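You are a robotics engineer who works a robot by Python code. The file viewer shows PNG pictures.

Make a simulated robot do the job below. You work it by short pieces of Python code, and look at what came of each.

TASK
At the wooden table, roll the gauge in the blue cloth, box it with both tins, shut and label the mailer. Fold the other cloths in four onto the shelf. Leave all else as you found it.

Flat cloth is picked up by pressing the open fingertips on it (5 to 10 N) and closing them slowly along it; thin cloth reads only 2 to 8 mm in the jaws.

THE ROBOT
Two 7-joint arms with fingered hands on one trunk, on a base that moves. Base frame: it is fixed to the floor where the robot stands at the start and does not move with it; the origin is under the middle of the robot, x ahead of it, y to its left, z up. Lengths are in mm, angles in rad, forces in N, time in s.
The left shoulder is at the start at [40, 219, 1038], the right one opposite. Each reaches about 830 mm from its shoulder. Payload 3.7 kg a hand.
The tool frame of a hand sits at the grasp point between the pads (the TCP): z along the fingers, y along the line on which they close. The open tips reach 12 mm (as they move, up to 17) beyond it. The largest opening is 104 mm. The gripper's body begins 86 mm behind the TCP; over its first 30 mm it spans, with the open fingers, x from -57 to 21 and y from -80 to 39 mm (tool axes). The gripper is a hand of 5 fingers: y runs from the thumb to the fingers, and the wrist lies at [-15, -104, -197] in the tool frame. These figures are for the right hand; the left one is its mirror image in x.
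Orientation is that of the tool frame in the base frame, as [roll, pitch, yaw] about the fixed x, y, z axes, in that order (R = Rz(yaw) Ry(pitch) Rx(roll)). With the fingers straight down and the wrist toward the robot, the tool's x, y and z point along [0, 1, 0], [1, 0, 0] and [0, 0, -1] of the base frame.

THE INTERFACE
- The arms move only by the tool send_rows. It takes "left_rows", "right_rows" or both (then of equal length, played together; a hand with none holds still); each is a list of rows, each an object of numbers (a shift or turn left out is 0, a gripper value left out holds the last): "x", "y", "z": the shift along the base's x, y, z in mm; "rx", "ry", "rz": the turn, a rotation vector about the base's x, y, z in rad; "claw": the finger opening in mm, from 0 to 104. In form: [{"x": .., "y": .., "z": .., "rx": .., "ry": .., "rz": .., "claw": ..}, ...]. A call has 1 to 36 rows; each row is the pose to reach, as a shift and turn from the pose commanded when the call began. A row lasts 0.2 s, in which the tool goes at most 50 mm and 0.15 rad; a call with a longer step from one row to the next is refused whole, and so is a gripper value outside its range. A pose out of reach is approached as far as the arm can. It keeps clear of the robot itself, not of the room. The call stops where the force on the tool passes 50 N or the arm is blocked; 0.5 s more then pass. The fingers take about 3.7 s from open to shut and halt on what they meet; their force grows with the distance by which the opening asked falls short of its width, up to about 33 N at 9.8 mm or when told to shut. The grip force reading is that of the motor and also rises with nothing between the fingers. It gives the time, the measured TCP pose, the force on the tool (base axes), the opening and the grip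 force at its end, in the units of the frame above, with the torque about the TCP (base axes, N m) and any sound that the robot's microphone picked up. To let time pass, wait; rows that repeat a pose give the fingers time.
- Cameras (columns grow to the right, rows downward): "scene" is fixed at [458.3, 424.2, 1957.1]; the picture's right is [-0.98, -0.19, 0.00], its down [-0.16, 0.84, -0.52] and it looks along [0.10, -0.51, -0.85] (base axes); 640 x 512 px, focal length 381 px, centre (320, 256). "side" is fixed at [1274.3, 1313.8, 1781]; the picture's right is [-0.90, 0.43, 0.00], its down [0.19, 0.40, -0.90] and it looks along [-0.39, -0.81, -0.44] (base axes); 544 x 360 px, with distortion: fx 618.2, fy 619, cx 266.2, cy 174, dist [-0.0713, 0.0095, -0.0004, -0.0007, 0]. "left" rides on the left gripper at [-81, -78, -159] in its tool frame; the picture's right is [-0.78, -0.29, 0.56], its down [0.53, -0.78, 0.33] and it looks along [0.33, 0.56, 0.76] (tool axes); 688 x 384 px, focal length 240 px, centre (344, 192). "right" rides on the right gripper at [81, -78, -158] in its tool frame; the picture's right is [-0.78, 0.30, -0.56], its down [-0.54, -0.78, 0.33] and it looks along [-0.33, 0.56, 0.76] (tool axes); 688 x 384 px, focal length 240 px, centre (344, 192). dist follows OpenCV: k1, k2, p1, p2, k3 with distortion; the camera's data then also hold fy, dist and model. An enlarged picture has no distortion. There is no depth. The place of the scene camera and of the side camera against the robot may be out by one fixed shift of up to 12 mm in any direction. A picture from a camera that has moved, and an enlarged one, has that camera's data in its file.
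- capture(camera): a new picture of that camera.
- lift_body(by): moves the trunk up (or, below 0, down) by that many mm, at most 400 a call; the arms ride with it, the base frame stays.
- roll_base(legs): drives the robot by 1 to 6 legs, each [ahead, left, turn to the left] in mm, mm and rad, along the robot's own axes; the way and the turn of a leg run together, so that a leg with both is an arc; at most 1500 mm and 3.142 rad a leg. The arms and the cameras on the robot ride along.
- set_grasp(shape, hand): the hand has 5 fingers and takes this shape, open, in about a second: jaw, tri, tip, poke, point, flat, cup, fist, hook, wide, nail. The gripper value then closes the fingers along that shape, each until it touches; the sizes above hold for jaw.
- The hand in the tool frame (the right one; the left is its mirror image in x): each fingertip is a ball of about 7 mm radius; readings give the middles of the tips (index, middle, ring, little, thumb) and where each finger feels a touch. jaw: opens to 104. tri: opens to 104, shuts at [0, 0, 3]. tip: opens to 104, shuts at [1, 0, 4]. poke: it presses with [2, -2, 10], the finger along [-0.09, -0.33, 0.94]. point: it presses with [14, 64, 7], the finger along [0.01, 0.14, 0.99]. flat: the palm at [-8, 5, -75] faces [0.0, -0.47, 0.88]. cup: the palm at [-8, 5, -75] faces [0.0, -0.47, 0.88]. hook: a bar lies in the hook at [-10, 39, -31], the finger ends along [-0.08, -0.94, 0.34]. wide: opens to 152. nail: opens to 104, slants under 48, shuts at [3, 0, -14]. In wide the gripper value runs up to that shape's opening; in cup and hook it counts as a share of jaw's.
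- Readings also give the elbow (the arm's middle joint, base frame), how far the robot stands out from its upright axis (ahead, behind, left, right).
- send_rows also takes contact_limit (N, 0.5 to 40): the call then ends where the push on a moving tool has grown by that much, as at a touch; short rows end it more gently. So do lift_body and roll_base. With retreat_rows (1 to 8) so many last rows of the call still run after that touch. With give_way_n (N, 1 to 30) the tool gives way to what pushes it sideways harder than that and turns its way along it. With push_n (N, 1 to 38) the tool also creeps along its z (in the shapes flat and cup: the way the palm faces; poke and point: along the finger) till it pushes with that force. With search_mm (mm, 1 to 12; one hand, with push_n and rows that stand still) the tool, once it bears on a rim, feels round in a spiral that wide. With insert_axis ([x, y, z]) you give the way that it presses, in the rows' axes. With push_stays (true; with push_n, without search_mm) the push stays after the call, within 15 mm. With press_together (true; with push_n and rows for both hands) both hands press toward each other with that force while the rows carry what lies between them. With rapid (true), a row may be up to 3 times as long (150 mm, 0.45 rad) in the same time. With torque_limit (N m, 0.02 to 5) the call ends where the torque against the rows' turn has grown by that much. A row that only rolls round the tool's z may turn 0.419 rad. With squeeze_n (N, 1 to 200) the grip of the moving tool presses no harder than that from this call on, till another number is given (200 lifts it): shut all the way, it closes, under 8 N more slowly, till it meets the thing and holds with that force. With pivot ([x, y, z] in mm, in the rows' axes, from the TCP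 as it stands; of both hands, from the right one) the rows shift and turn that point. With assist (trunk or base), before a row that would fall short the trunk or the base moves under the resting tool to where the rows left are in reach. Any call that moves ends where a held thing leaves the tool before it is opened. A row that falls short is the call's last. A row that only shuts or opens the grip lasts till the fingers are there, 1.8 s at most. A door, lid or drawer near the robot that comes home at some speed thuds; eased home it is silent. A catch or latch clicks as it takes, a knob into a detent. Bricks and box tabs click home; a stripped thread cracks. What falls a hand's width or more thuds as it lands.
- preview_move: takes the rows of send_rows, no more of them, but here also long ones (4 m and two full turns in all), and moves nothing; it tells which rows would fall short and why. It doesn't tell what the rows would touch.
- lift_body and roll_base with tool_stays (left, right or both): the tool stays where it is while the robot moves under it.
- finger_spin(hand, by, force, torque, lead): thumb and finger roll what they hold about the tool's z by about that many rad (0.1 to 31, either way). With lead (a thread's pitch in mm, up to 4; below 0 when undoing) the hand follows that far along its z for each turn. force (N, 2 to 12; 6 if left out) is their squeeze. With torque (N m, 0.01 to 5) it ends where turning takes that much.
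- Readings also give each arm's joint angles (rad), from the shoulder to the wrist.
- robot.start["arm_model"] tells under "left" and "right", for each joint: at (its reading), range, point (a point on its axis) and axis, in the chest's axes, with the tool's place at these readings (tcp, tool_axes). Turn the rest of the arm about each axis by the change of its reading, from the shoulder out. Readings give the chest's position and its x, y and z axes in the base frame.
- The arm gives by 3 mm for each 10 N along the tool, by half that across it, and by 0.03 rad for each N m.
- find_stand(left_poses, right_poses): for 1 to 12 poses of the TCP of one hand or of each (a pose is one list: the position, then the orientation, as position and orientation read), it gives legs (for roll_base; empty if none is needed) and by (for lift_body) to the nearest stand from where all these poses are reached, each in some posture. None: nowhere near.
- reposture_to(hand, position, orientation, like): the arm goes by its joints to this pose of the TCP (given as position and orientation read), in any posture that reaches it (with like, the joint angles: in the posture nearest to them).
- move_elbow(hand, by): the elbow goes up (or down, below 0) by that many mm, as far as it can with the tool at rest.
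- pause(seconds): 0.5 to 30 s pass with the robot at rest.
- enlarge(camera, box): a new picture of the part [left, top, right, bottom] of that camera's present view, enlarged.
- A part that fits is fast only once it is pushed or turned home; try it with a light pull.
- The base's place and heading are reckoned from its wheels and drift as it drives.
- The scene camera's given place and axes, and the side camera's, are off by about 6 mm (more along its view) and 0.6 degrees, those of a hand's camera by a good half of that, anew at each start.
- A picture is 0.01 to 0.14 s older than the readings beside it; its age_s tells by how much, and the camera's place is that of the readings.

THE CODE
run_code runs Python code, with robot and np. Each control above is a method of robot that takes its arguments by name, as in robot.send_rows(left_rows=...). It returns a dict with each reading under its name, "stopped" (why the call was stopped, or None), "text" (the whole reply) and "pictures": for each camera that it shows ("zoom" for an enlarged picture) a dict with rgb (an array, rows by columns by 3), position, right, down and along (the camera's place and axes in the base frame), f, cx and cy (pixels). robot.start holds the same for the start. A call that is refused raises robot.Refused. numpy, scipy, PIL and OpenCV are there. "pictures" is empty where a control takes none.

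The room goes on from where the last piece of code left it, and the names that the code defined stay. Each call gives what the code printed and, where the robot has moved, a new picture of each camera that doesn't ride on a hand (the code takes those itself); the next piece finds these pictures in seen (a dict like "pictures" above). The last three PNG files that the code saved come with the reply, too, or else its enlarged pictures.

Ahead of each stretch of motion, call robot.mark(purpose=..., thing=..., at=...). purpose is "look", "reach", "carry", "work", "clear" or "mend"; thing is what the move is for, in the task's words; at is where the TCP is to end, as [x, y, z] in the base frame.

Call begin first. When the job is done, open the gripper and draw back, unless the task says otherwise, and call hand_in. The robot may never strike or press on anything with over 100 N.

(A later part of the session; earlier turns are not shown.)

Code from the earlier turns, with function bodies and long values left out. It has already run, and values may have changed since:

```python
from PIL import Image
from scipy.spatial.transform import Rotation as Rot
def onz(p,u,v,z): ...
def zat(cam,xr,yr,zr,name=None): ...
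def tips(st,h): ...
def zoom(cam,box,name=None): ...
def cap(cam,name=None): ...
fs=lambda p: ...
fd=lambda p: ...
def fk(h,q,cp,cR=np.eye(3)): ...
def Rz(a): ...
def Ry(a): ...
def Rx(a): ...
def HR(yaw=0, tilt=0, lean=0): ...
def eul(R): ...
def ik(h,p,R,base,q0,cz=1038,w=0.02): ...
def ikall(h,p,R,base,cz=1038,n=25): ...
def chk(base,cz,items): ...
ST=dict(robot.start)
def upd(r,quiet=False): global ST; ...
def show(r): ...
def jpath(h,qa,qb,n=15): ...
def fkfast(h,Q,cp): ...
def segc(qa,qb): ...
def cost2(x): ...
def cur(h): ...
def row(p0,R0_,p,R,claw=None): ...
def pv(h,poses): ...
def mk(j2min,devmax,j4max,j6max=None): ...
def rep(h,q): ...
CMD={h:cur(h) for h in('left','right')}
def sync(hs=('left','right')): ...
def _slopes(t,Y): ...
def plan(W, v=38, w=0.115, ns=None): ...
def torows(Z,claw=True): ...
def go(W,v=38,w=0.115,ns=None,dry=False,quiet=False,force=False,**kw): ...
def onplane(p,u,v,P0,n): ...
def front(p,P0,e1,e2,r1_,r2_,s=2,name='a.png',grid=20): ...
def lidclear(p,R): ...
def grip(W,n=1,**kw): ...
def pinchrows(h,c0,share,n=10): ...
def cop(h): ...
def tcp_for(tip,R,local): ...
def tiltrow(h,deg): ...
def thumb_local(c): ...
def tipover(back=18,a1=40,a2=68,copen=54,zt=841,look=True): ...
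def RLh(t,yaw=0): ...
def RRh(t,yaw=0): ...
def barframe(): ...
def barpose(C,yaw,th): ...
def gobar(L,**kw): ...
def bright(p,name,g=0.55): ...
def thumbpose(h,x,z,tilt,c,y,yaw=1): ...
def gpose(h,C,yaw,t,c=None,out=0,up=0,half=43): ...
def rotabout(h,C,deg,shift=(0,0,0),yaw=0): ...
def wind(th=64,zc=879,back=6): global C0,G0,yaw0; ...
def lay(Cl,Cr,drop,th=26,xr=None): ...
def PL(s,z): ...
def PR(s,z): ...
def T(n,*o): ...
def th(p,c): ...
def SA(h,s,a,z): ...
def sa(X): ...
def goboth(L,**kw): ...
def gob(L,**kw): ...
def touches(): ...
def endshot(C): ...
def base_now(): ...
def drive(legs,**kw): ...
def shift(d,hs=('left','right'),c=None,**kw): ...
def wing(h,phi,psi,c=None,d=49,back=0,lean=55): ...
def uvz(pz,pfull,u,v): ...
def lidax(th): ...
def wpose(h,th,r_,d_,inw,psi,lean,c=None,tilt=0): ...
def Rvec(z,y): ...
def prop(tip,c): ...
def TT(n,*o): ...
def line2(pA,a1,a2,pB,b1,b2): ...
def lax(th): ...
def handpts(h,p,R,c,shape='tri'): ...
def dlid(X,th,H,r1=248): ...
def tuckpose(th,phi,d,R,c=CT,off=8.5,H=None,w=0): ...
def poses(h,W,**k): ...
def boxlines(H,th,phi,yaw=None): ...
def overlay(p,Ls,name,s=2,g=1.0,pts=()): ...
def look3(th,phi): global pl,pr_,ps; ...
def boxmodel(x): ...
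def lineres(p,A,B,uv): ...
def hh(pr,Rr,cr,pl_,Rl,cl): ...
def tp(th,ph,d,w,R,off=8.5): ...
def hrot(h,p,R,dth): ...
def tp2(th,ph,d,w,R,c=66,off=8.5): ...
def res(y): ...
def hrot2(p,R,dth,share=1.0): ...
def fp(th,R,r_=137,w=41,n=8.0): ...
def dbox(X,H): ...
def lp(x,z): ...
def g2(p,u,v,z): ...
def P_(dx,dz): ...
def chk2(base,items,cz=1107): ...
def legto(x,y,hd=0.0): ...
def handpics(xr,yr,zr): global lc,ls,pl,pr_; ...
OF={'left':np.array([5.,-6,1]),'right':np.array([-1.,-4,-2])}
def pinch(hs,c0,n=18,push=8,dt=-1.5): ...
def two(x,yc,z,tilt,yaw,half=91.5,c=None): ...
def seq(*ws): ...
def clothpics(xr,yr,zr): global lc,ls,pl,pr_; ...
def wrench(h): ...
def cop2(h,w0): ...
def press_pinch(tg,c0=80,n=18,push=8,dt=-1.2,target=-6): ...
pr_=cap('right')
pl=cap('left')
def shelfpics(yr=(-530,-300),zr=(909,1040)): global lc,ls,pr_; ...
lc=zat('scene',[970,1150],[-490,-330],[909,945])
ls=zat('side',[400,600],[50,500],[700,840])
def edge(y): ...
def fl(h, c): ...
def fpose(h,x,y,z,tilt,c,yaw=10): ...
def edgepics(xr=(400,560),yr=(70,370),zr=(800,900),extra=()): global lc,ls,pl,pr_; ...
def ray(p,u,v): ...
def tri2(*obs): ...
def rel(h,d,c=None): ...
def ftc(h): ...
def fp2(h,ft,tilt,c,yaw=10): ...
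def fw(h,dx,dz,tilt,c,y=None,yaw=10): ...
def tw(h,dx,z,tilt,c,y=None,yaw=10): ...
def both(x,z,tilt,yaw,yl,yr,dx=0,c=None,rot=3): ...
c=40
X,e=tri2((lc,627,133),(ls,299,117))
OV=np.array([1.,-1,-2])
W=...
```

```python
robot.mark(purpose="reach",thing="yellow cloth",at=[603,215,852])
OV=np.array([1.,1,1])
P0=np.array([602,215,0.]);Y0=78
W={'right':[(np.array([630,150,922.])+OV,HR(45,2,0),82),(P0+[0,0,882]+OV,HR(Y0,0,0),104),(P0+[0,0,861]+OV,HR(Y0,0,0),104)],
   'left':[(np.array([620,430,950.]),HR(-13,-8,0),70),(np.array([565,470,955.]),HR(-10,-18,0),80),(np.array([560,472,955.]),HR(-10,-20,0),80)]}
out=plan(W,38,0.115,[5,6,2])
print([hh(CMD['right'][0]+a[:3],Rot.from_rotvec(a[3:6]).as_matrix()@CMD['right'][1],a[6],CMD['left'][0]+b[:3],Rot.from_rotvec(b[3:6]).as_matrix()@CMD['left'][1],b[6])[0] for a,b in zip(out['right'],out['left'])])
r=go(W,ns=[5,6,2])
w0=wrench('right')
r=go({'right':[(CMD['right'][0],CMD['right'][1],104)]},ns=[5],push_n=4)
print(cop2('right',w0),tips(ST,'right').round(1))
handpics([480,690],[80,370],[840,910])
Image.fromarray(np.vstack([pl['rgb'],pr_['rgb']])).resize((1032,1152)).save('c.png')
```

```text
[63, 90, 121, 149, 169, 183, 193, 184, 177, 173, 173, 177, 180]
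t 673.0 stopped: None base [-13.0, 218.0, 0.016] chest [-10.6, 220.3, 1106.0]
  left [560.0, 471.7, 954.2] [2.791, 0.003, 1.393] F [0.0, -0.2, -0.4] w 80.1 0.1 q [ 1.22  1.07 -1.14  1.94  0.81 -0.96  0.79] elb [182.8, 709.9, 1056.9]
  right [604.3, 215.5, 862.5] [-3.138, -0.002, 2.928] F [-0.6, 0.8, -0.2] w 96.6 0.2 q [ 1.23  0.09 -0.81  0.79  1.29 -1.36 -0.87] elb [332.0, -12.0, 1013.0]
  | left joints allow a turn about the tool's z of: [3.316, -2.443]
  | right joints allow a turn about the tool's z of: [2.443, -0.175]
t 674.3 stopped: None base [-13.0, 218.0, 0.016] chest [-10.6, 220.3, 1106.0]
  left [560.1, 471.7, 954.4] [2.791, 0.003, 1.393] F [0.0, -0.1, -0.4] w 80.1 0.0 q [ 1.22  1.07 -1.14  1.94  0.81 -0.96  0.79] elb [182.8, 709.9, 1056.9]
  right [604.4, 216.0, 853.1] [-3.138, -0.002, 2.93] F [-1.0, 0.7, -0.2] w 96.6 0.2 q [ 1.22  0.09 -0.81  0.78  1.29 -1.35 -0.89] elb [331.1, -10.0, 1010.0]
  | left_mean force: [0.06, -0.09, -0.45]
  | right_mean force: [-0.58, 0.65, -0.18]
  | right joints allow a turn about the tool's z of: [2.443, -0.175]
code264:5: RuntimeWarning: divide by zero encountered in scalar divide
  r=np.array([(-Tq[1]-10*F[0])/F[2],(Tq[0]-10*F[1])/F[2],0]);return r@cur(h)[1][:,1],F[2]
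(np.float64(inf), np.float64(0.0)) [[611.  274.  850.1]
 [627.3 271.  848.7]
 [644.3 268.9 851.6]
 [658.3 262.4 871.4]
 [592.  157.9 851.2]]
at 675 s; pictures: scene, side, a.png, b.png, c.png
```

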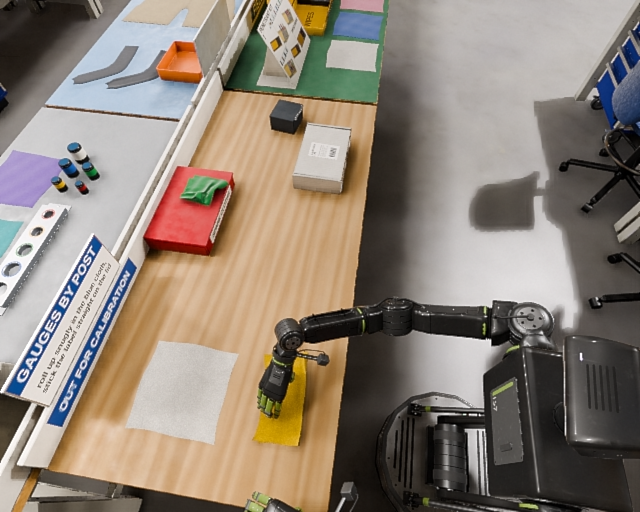

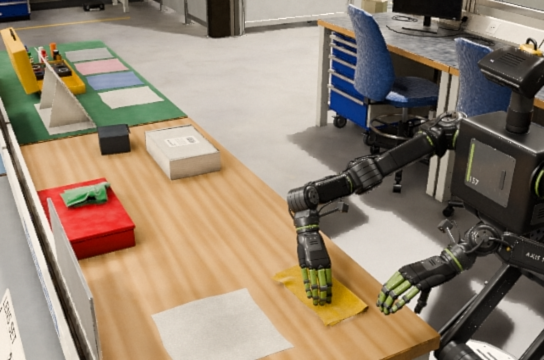

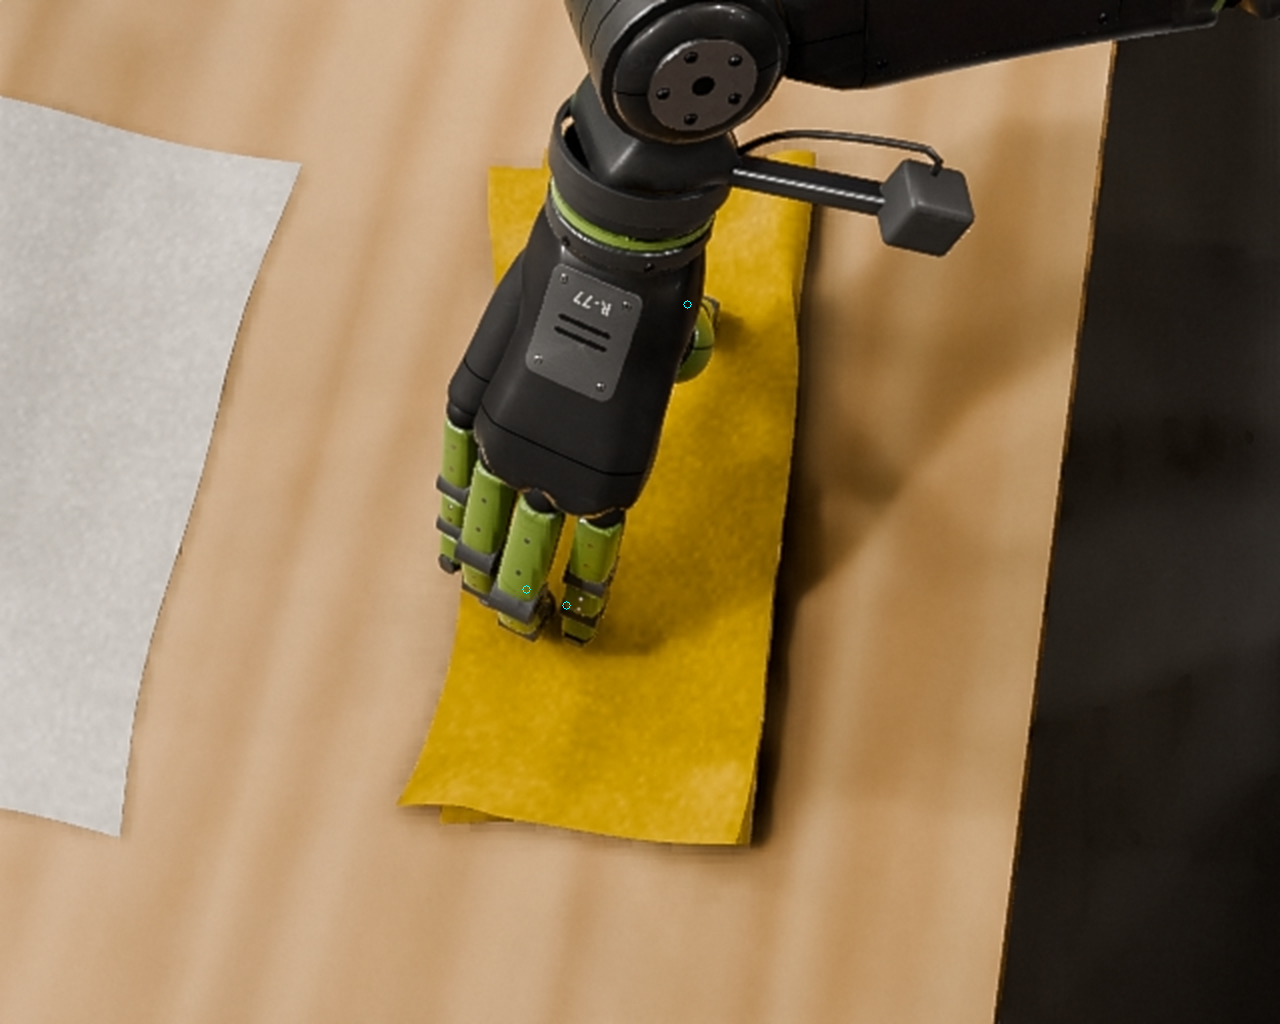

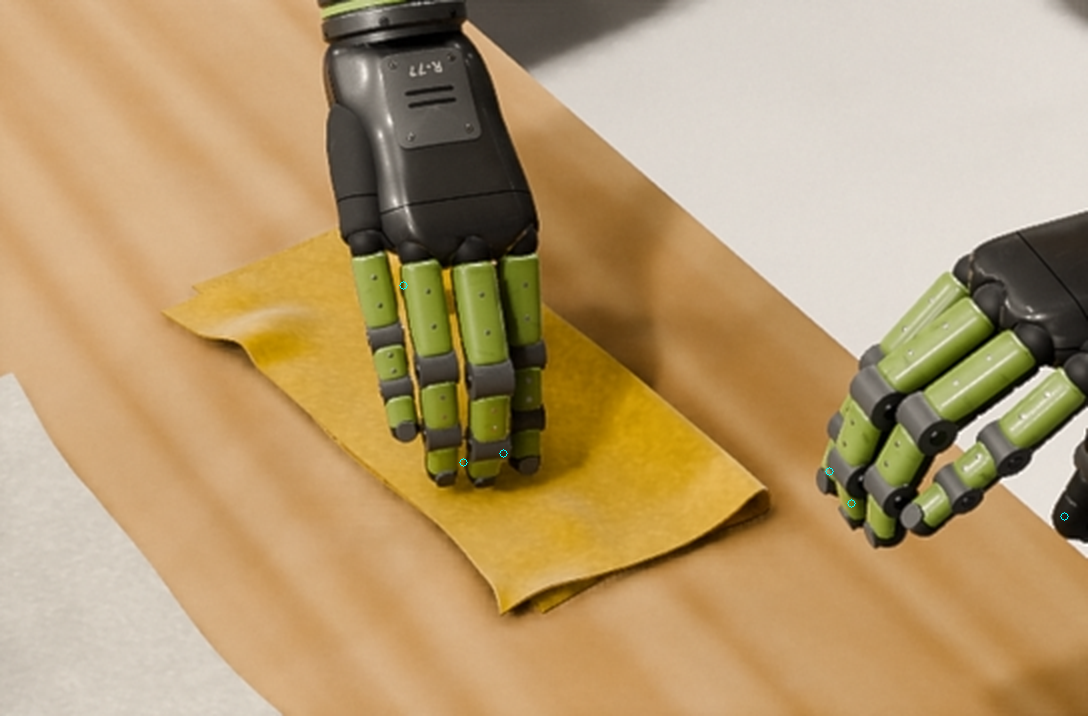

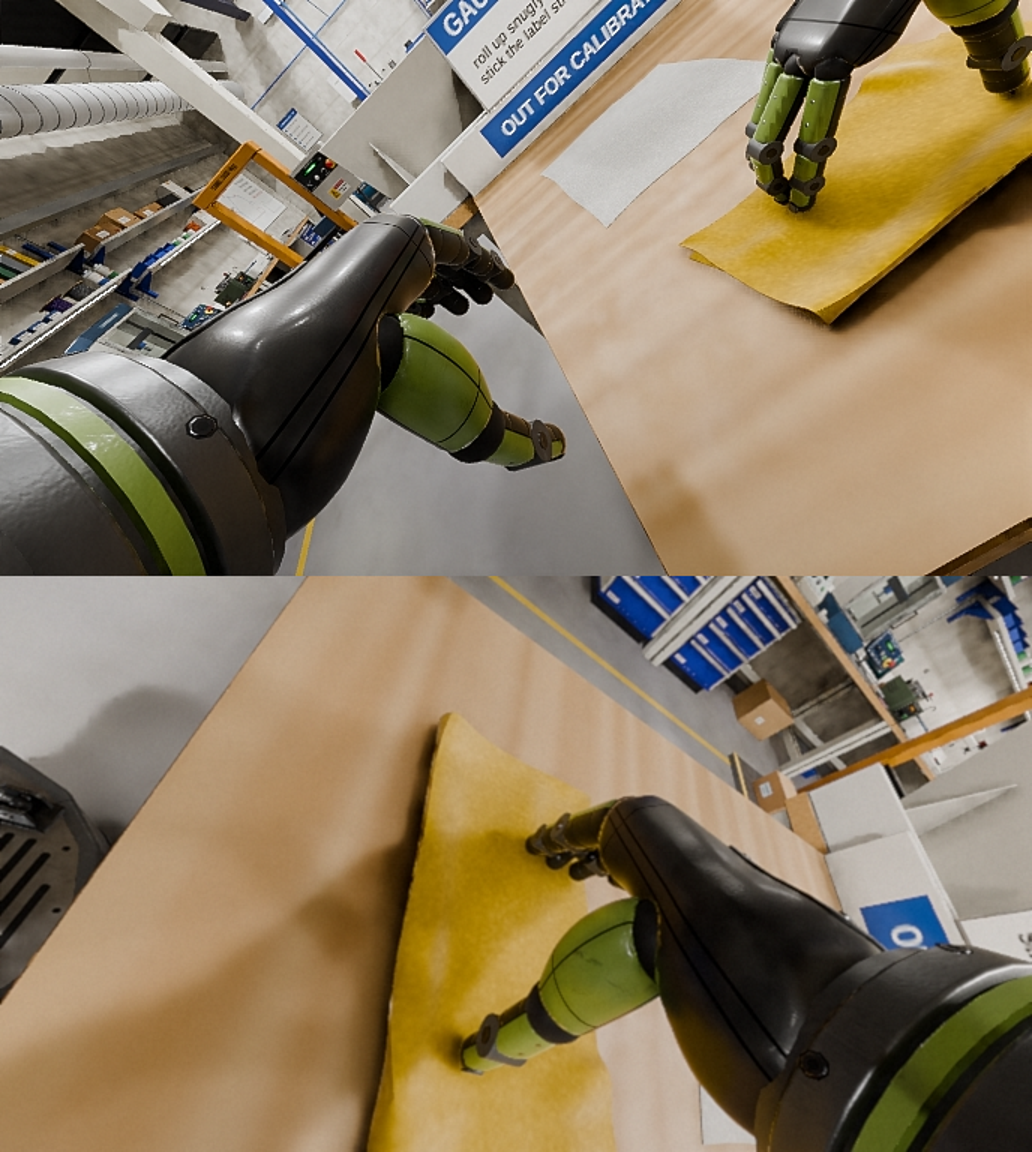

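```python
sync(['right'])
ax=cur('right')[1][:,0]
r=go({'right':[(CMD['right'][0],HR(Y0,-0.6,0),104)]},ns=[5],push_n=4.5)
print(cop2('right',w0),tips(ST,'right').round(1),ST.get('right_touch'))
print([k for k in ST if 'right' in k])
```

```text
t 678.6 stopped: None base [-13.0, 218.0, 0.014] chest [-11.1, 220.2, 1106.0]
  left [560.1, 471.7, 954.2] [2.791, 0.003, 1.393] F [0.1, 0.0, -0.5] w 80.1 0.0 q [ 1.22  1.07 -1.14  1.93  0.81 -0.96  0.79] elb [182.8, 709.9, 1056.9]
  right [604.5, 216.6, 850.3] [3.122, 0.002, 2.937] F [-0.1, 0.7, 4.1] w 94.6 0.0 q [ 1.2   0.09 -0.8   0.79  1.3  -1.34 -0.91] elb [329.0, -13.1, 1005.1]
  | right joints allow a turn about the tool's z of: [2.443, -0.175]
(np.float64(-47.90321189902066), np.float64(4.3)) [[610.7 274.7 848.6]
 [627.  271.9 847.3]
 [644.  269.8 850.3]
 [657.9 262.9 870.1]
 [592.4 156.2 848.3]] [[8.0, 0.0, 2.9], [-9.2, -0.2, 3.5], None, None, [-0.1, -0.4, 1.5]]
['right_position', 'right_orientation', 'right_contact_force', 'right_ft_torque', 'right_gripper_width', 'right_gripper_force', 'right_shape', 'right_fingertips', 'right_joint angles', 'right_elbow', "right joints allow a turn about the tool's z of", 'right_mean force', 'right_touch', 'stopped in row 19 (right hand)', 'stopped in row 4 (right hand)', 'stopped in row 11 (right hand)', 'stopped in row 13 (right hand)']
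at 679 s; pictures: scene, side
```

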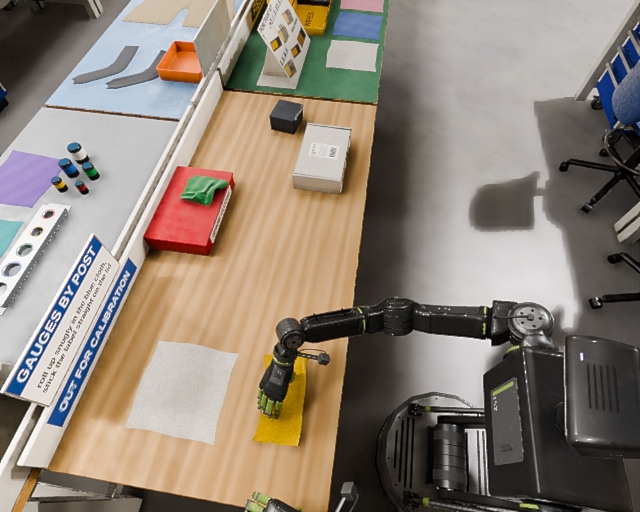

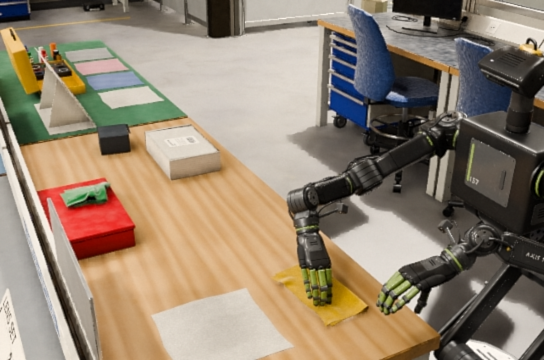

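```python
robot.mark(purpose="work",thing="yellow cloth",at=[540,150,850])
p0=cur('right')[0];CMD['right']=(p0.copy(),HR(Y0,-0.6,0))
endv=Rz(-93)@(np.array([616,97,0])-np.array([603.5,215.5,0]));print(endv)
PE=np.array([edge(140)-23,140,0])-endv;print(PE)
def turnp(s): 
    q=p0+(np.r_[PE[:2]+OV[:2],p0[2]]-p0)*s
    return (q,HR(Y0-93*s,0.1,0),104)
r=go({'right':[(p0,HR(Y0,0.1,0),104),turnp(0.36)]},ns=[2,7],push_n=4)
print(cop2('right',w0),tips(ST,'right').round(1))
handpics([450,720],[50,370],[840,880])
Image.fromarray(np.vstack([pl['rgb'],pr_['rgb']])).resize((1032,1152)).save('c.png')
```

```text
[-118.99   -6.28    0.  ]
[540.55 146.28   0.  ]
t 680.8 stopped: None base [-12.9, 218.0, 0.016] chest [-11.5, 220.3, 1105.7]
  left [559.9, 471.9, 954.5] [2.791, 0.003, 1.393] F [0.1, -0.1, -0.4] w 80.1 0.0 q [ 1.22  1.07 -1.14  1.93  0.81 -0.96  0.79] elb [182.8, 709.9, 1056.9]
  right [581.8, 192.8, 850.1] [3.128, 0.005, 2.356] F [-0.2, 2.1, 4.2] w 95.2 0.0 q [ 1.02  0.29 -0.84  1.36  0.91 -1.26 -0.04] elb [298.9, -73.2, 957.8]
  | right joints allow a turn about the tool's z of: [2.269, -1.047]
(np.float64(47.0841394508583), np.float64(4.4)) [[618.9 237.9 848.1]
 [632.7 227.2 848.3]
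 [644.  215.6 849.9]
 [651.9 202.4 869.7]
 [539.7 150.  848.8]]
at 682 s; pictures: scene, side, a.png, b.png, c.png
```

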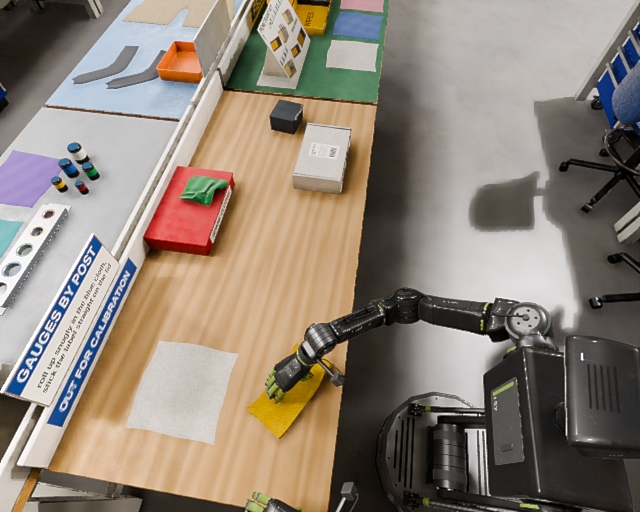

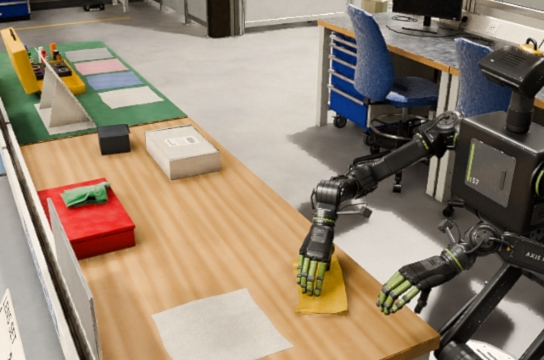

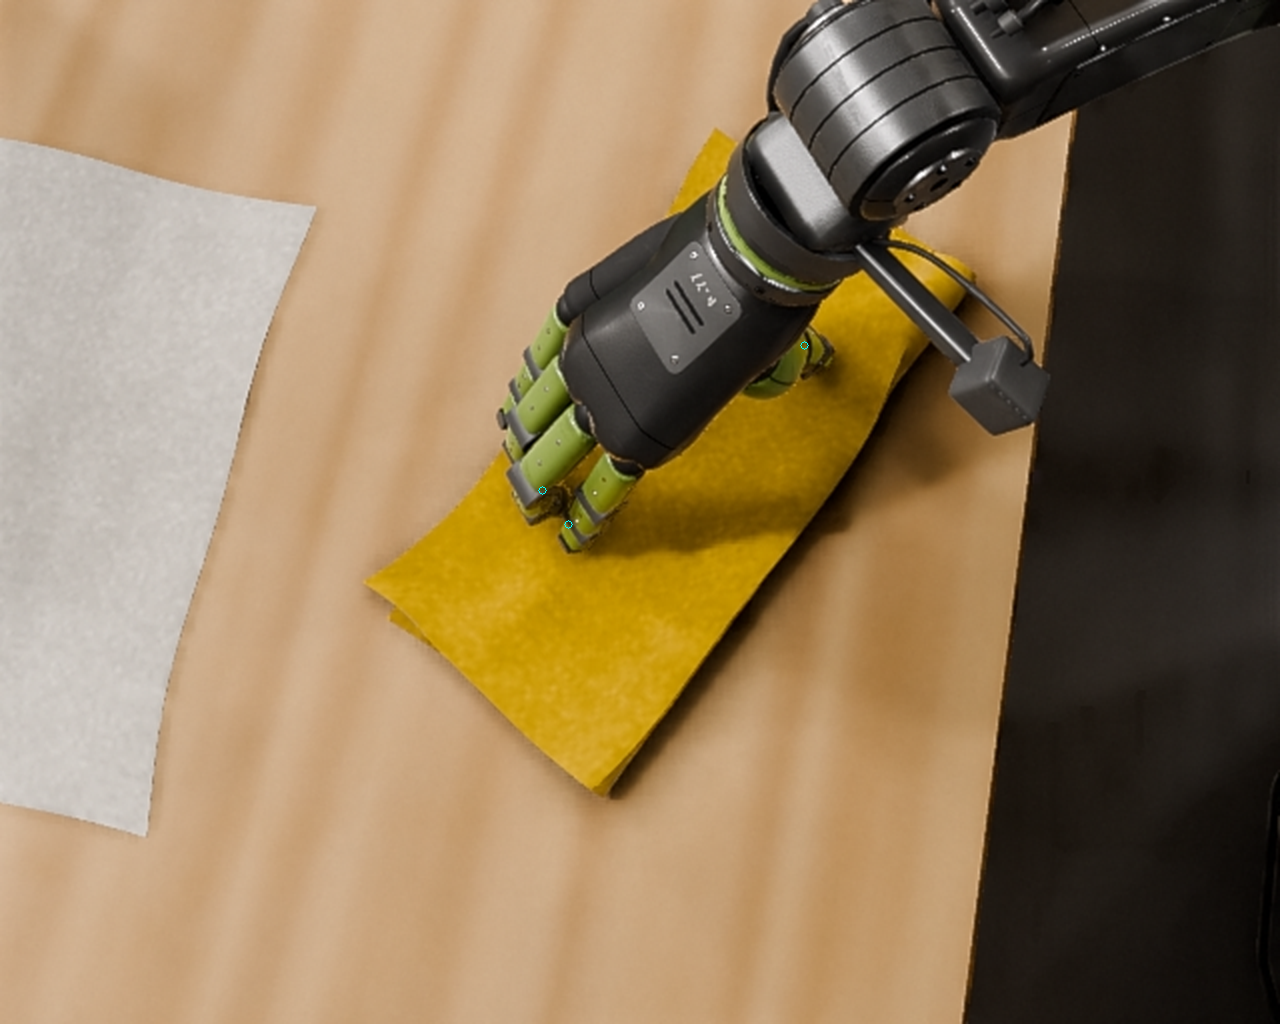

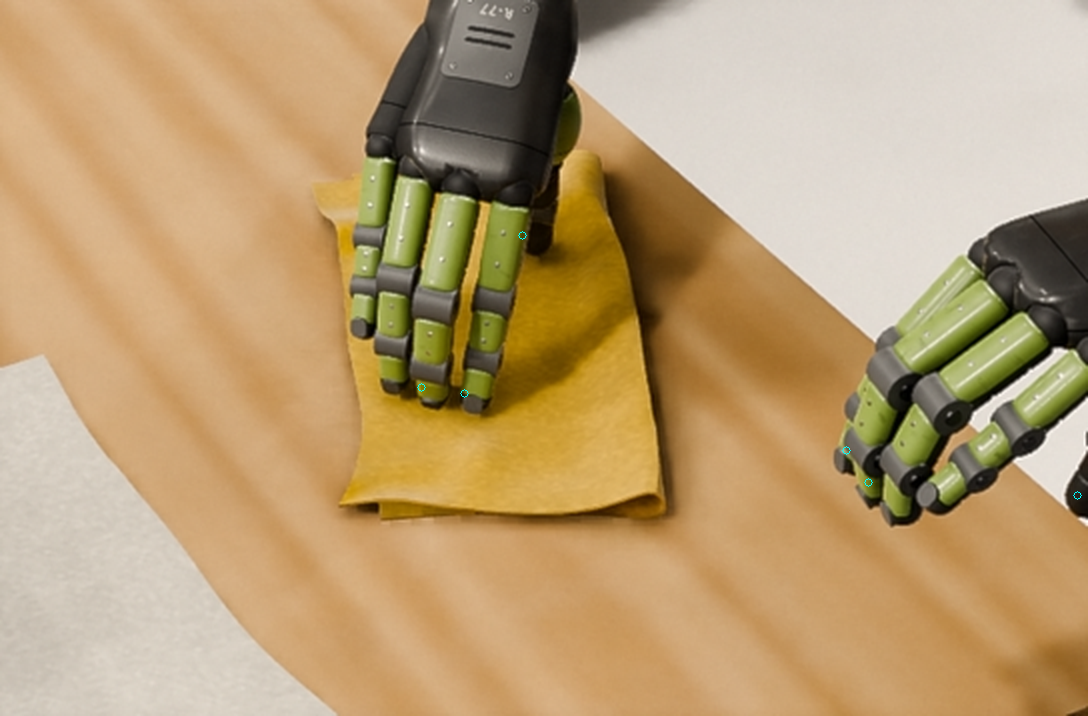

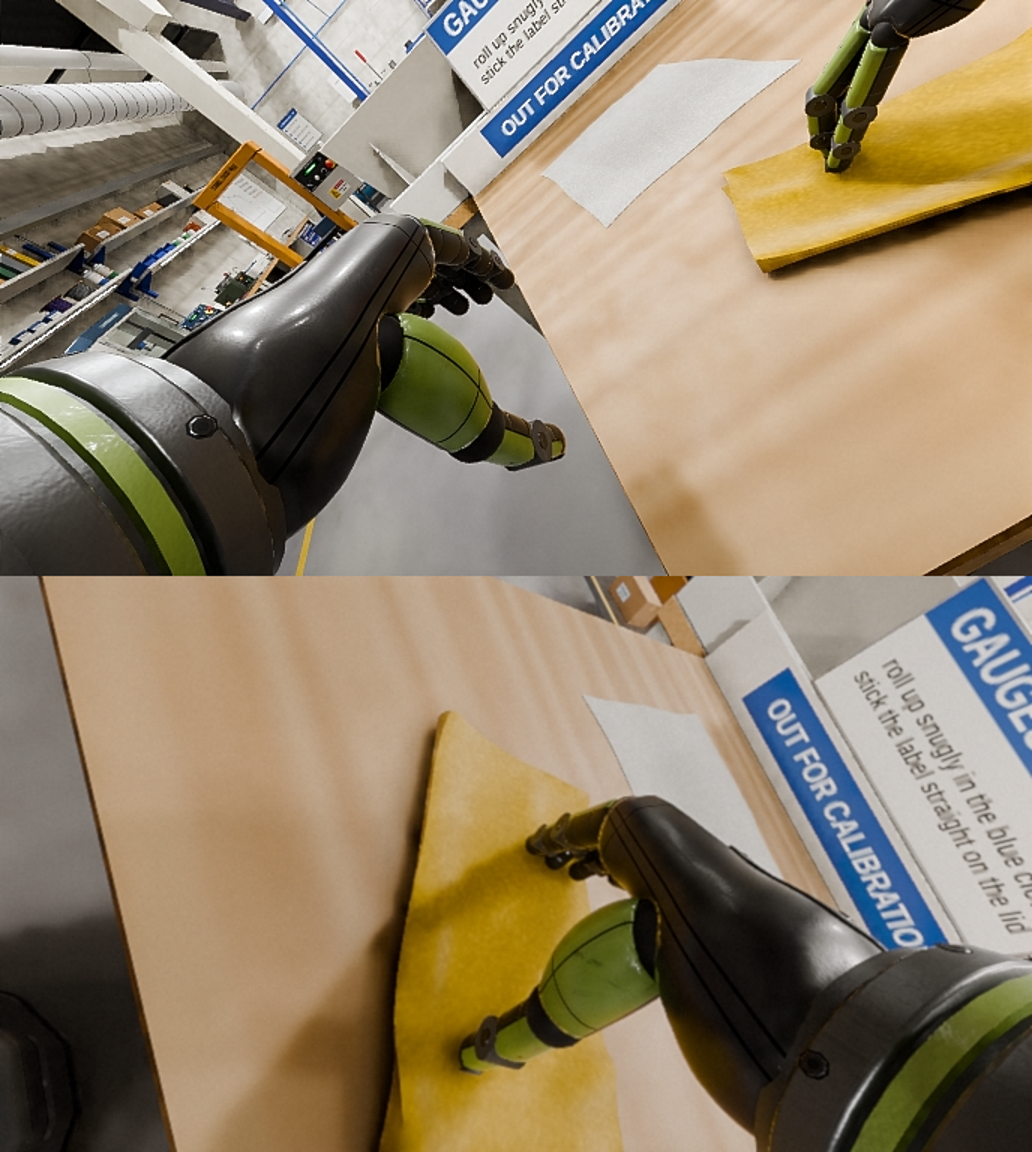

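```python
q=turnp(0.36);CMD['right']=(np.r_[q[0][:2],cur('right')[0][2]],q[1])
e=turnp(1.0);e=(np.r_[e[0][0]+2,e[0][1],CMD['right'][0][2]],HR(Y0-93,-0.1,0),104)
r=go({'right':[e]},ns=[11],push_n=4)
print(cop2('right',w0),tips(ST,'right').round(1))
handpics([400,700],[50,250],[840,880])
overlay(pr_,[(np.array([edge(0),0,840])+OV,np.array([edge(300),300,840])+OV)],'c.png')
```

```text
t 686.4 stopped: None base [-12.9, 218.0, 0.016] chest [-11.7, 220.5, 1105.7]
  left [559.9, 471.8, 954.5] [2.791, 0.003, 1.393] F [0.0, -0.1, -0.4] w 80.1 0.0 q [ 1.22  1.07 -1.14  1.93  0.81 -0.96  0.79] elb [182.8, 708.8, 1056.8]
  right [544.1, 147.4, 851.8] [3.119, 0.0, 1.316] F [0.3, 1.7, 5.1] w 95.8 0.1 q [ 0.9   0.24 -0.86  1.67  0.24 -1.77  1.05] elb [281.1, -60.0, 924.2]
  | right joints allow a turn about the tool's z of: [1.92, -2.618]
(np.float64(55.202739862909304), np.float64(5.3)) [[601.8 138.3 850.3]
 [598.7 121.7 848.9]
 [595.2 105.2 852. ]
 [587.6  91.7 871.7]
 [485.9 162.  849.9]]
at 687 s; pictures: scene, side, a.png, b.png, c.png
```

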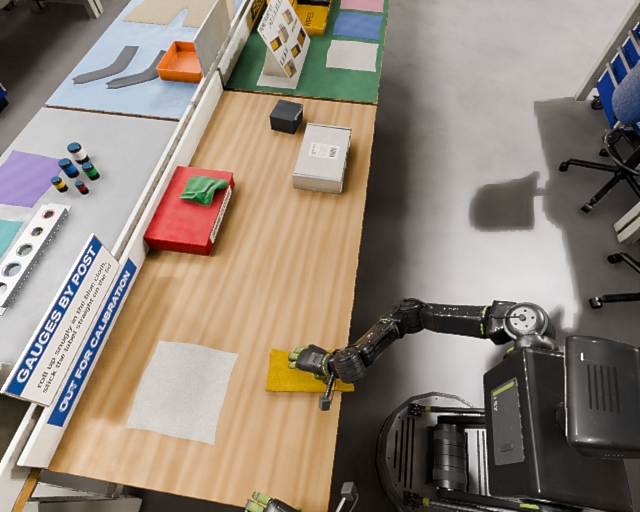

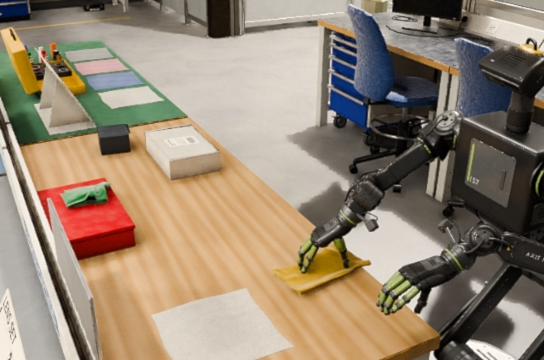

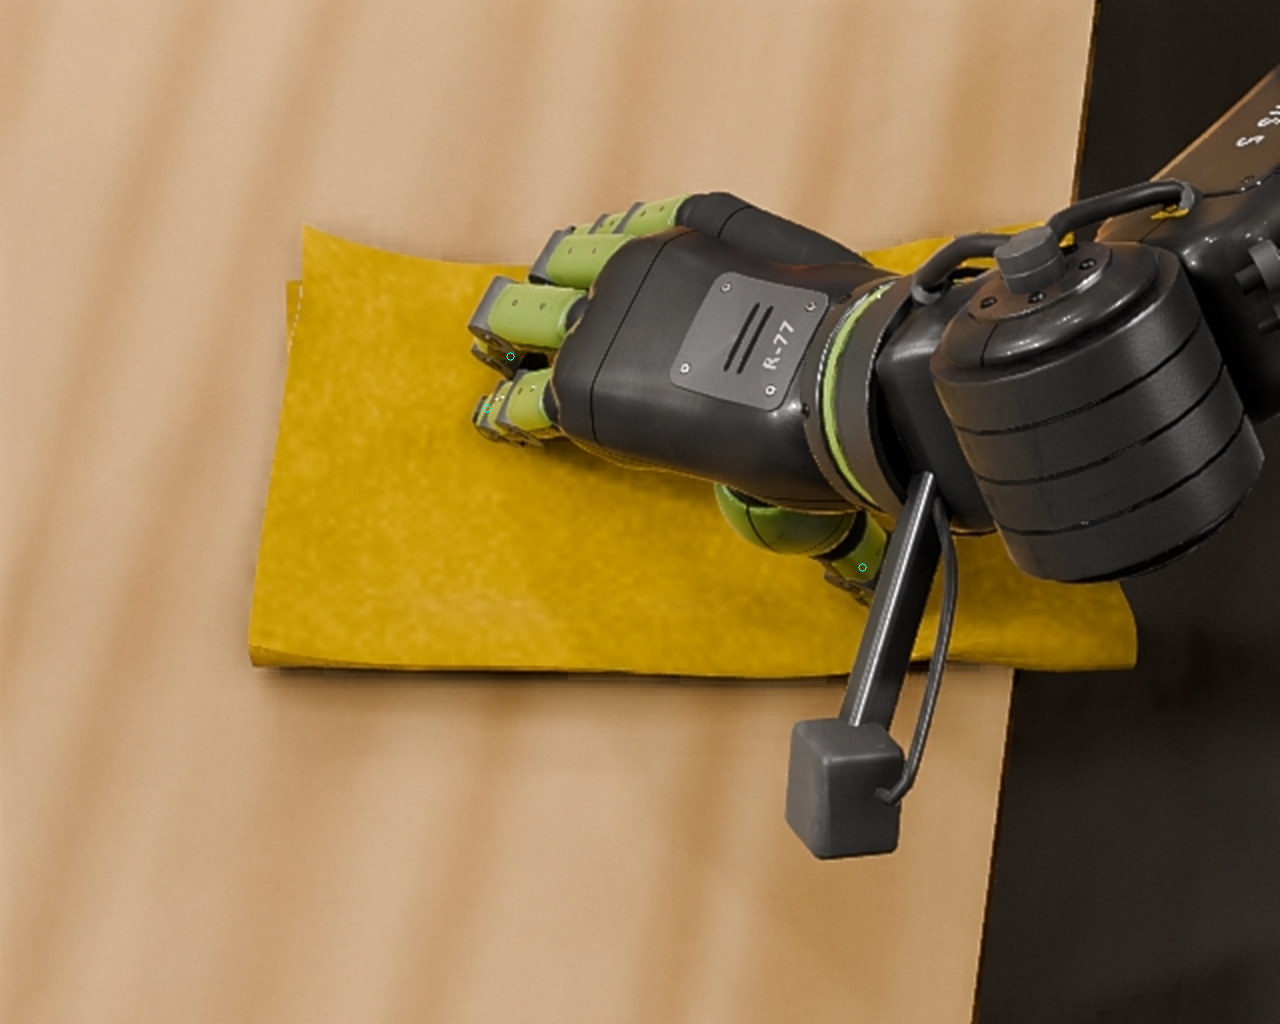

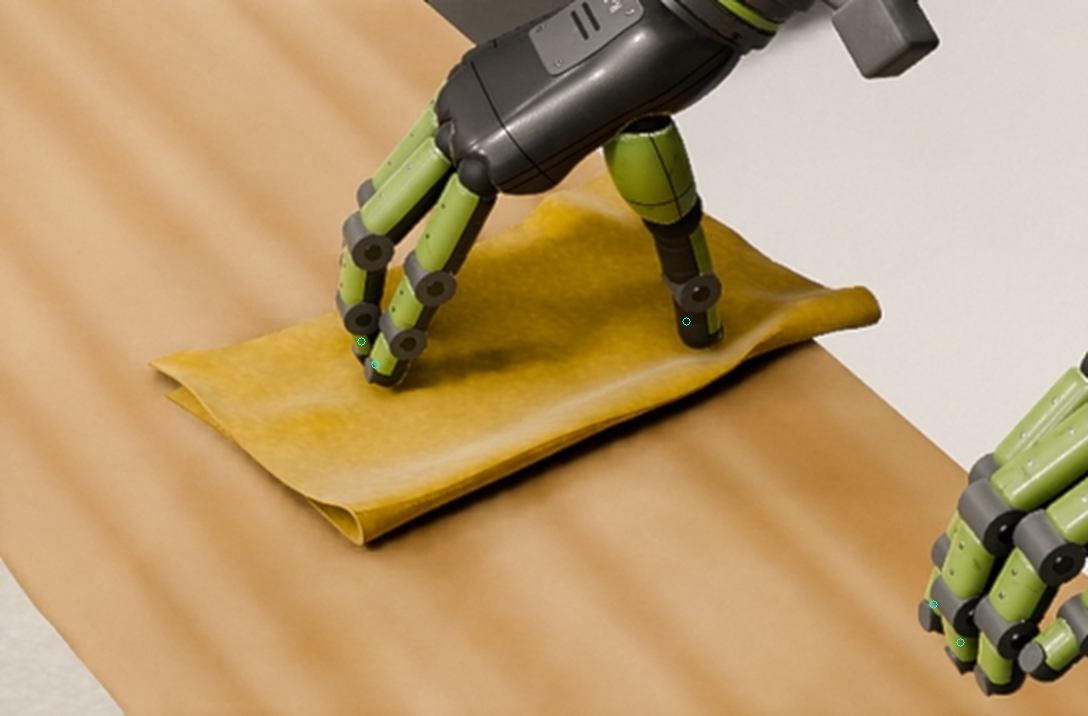

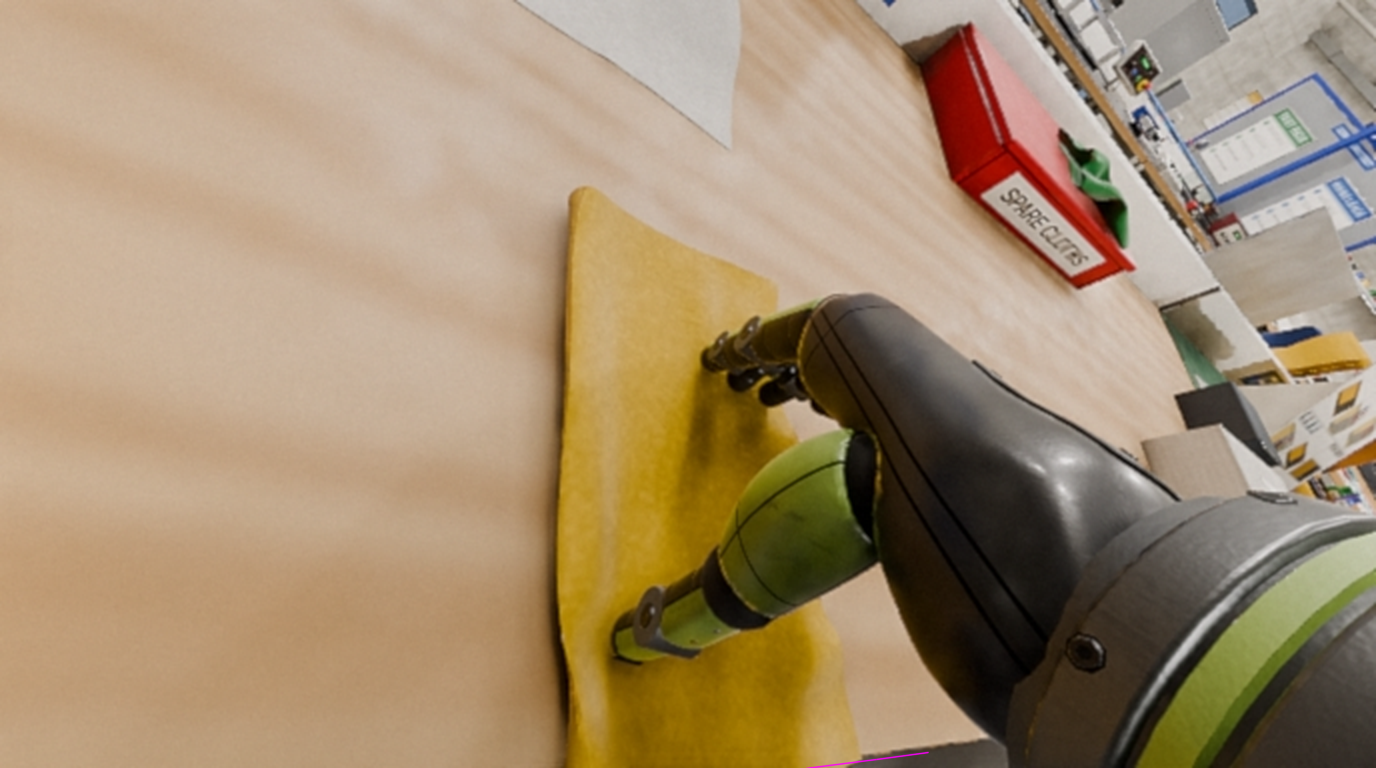

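```python
robot.mark(purpose="reach",thing="yellow cloth",at=[442,150,860])
CMD['right']=(np.r_[e[0][:2],cur('right')[0][2]-1],e[1])
OF['right']=np.array([-3.5,3.5,-1.5])
def tw2(h,x,y,z,tilt,c,yaw):
    R=HR(yaw,tilt,0);return (tcp_for(np.array([x,y,z])+OF[h],R,thumb_local(c)),R,c)
ye=146;E=edge(ye)
W={'right':[tw2('right',480,157,874,-4,104,-13),tw2('right',E-38,150,868,-28,88,-2),tw2('right',E-44,ye,825,-46,70,6),tw2('right',E-14,ye,810,-51,62,7)]}
out=plan(W,30,0.115,[2,4,3,2])
for z in out['right']:
    R=Rot.from_rotvec(z[3:6]).as_matrix()@CMD['right'][1];p=CMD['right'][0]+z[:3]-OF['right']
    print((p+R@thumb_local(z[6])).round(),(p+R@fl('right',z[6])).round(),round(z[6]))
r=go(W,v=30,ns=[2,4,3,2])
def edgepic1(xr=(400,690),yr=(50,240),zr=(820,880)):
    global lc,ls,pl,pr_
    P=tips(ST,'right')[[0,1,4]]-OF['right']
    lc=zat('scene',xr,yr,zr);ls=zat('side',xr,yr,zr)
    overlay(lc,[],'a.png',pts=P);overlay(ls,[],'b.png',pts=P)
    pl=cap('left');pr_=cap('right')
    overlay(pr_,[(np.array([edge(0),0,840])+OF['right'],np.array([edge(300),300,840])+OF['right'])],'c.png',g=0.8)
edgepic1()
```

```text
[486. 158. 863.] [600. 127. 866.] 104
[480. 157. 874.] [595. 128. 882.] 104
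[470. 155. 875.] [581. 130. 889.] 101
[453. 154. 875.] [561. 134. 897.] 98
[434. 153. 873.] [538. 138. 905.] 94
[417. 152. 871.] [515. 141. 911.] 91
[406. 150. 868.] [497. 144. 916.] 88
[401. 148. 858.] [482. 147. 911.] 82
[399. 147. 840.] [468. 149. 898.] 76
[400. 146. 825.] [460. 150. 885.] 70
[415. 146. 816.] [468. 150. 876.] 66
[430. 146. 810.] [479. 149. 869.] 62
t 690.2 stopped: None base [-13.0, 218.0, 0.014] chest [-11.9, 219.7, 1105.0]
  left [560.1, 471.3, 954.4] [2.791, 0.003, 1.393] F [0.0, -0.1, -0.4] w 80.1 0.1 q [ 1.22  1.07 -1.14  1.93  0.81 -0.96  0.79] elb [183.9, 709.1, 1055.9]
  right [448.1, 151.4, 838.5] [2.248, 0.003, 1.696] F [-0.4, 0.3, -0.4] w 61.3 0.0 q [ 0.55  0.66 -1.36  2.17 -0.86 -1.28  1.51] elb [170.0, -178.0, 883.9]
  | right joints allow a turn about the tool's z of: [1.92, -2.269]
at 690 s; pictures: scene, side, a.png, b.png, c.png
```

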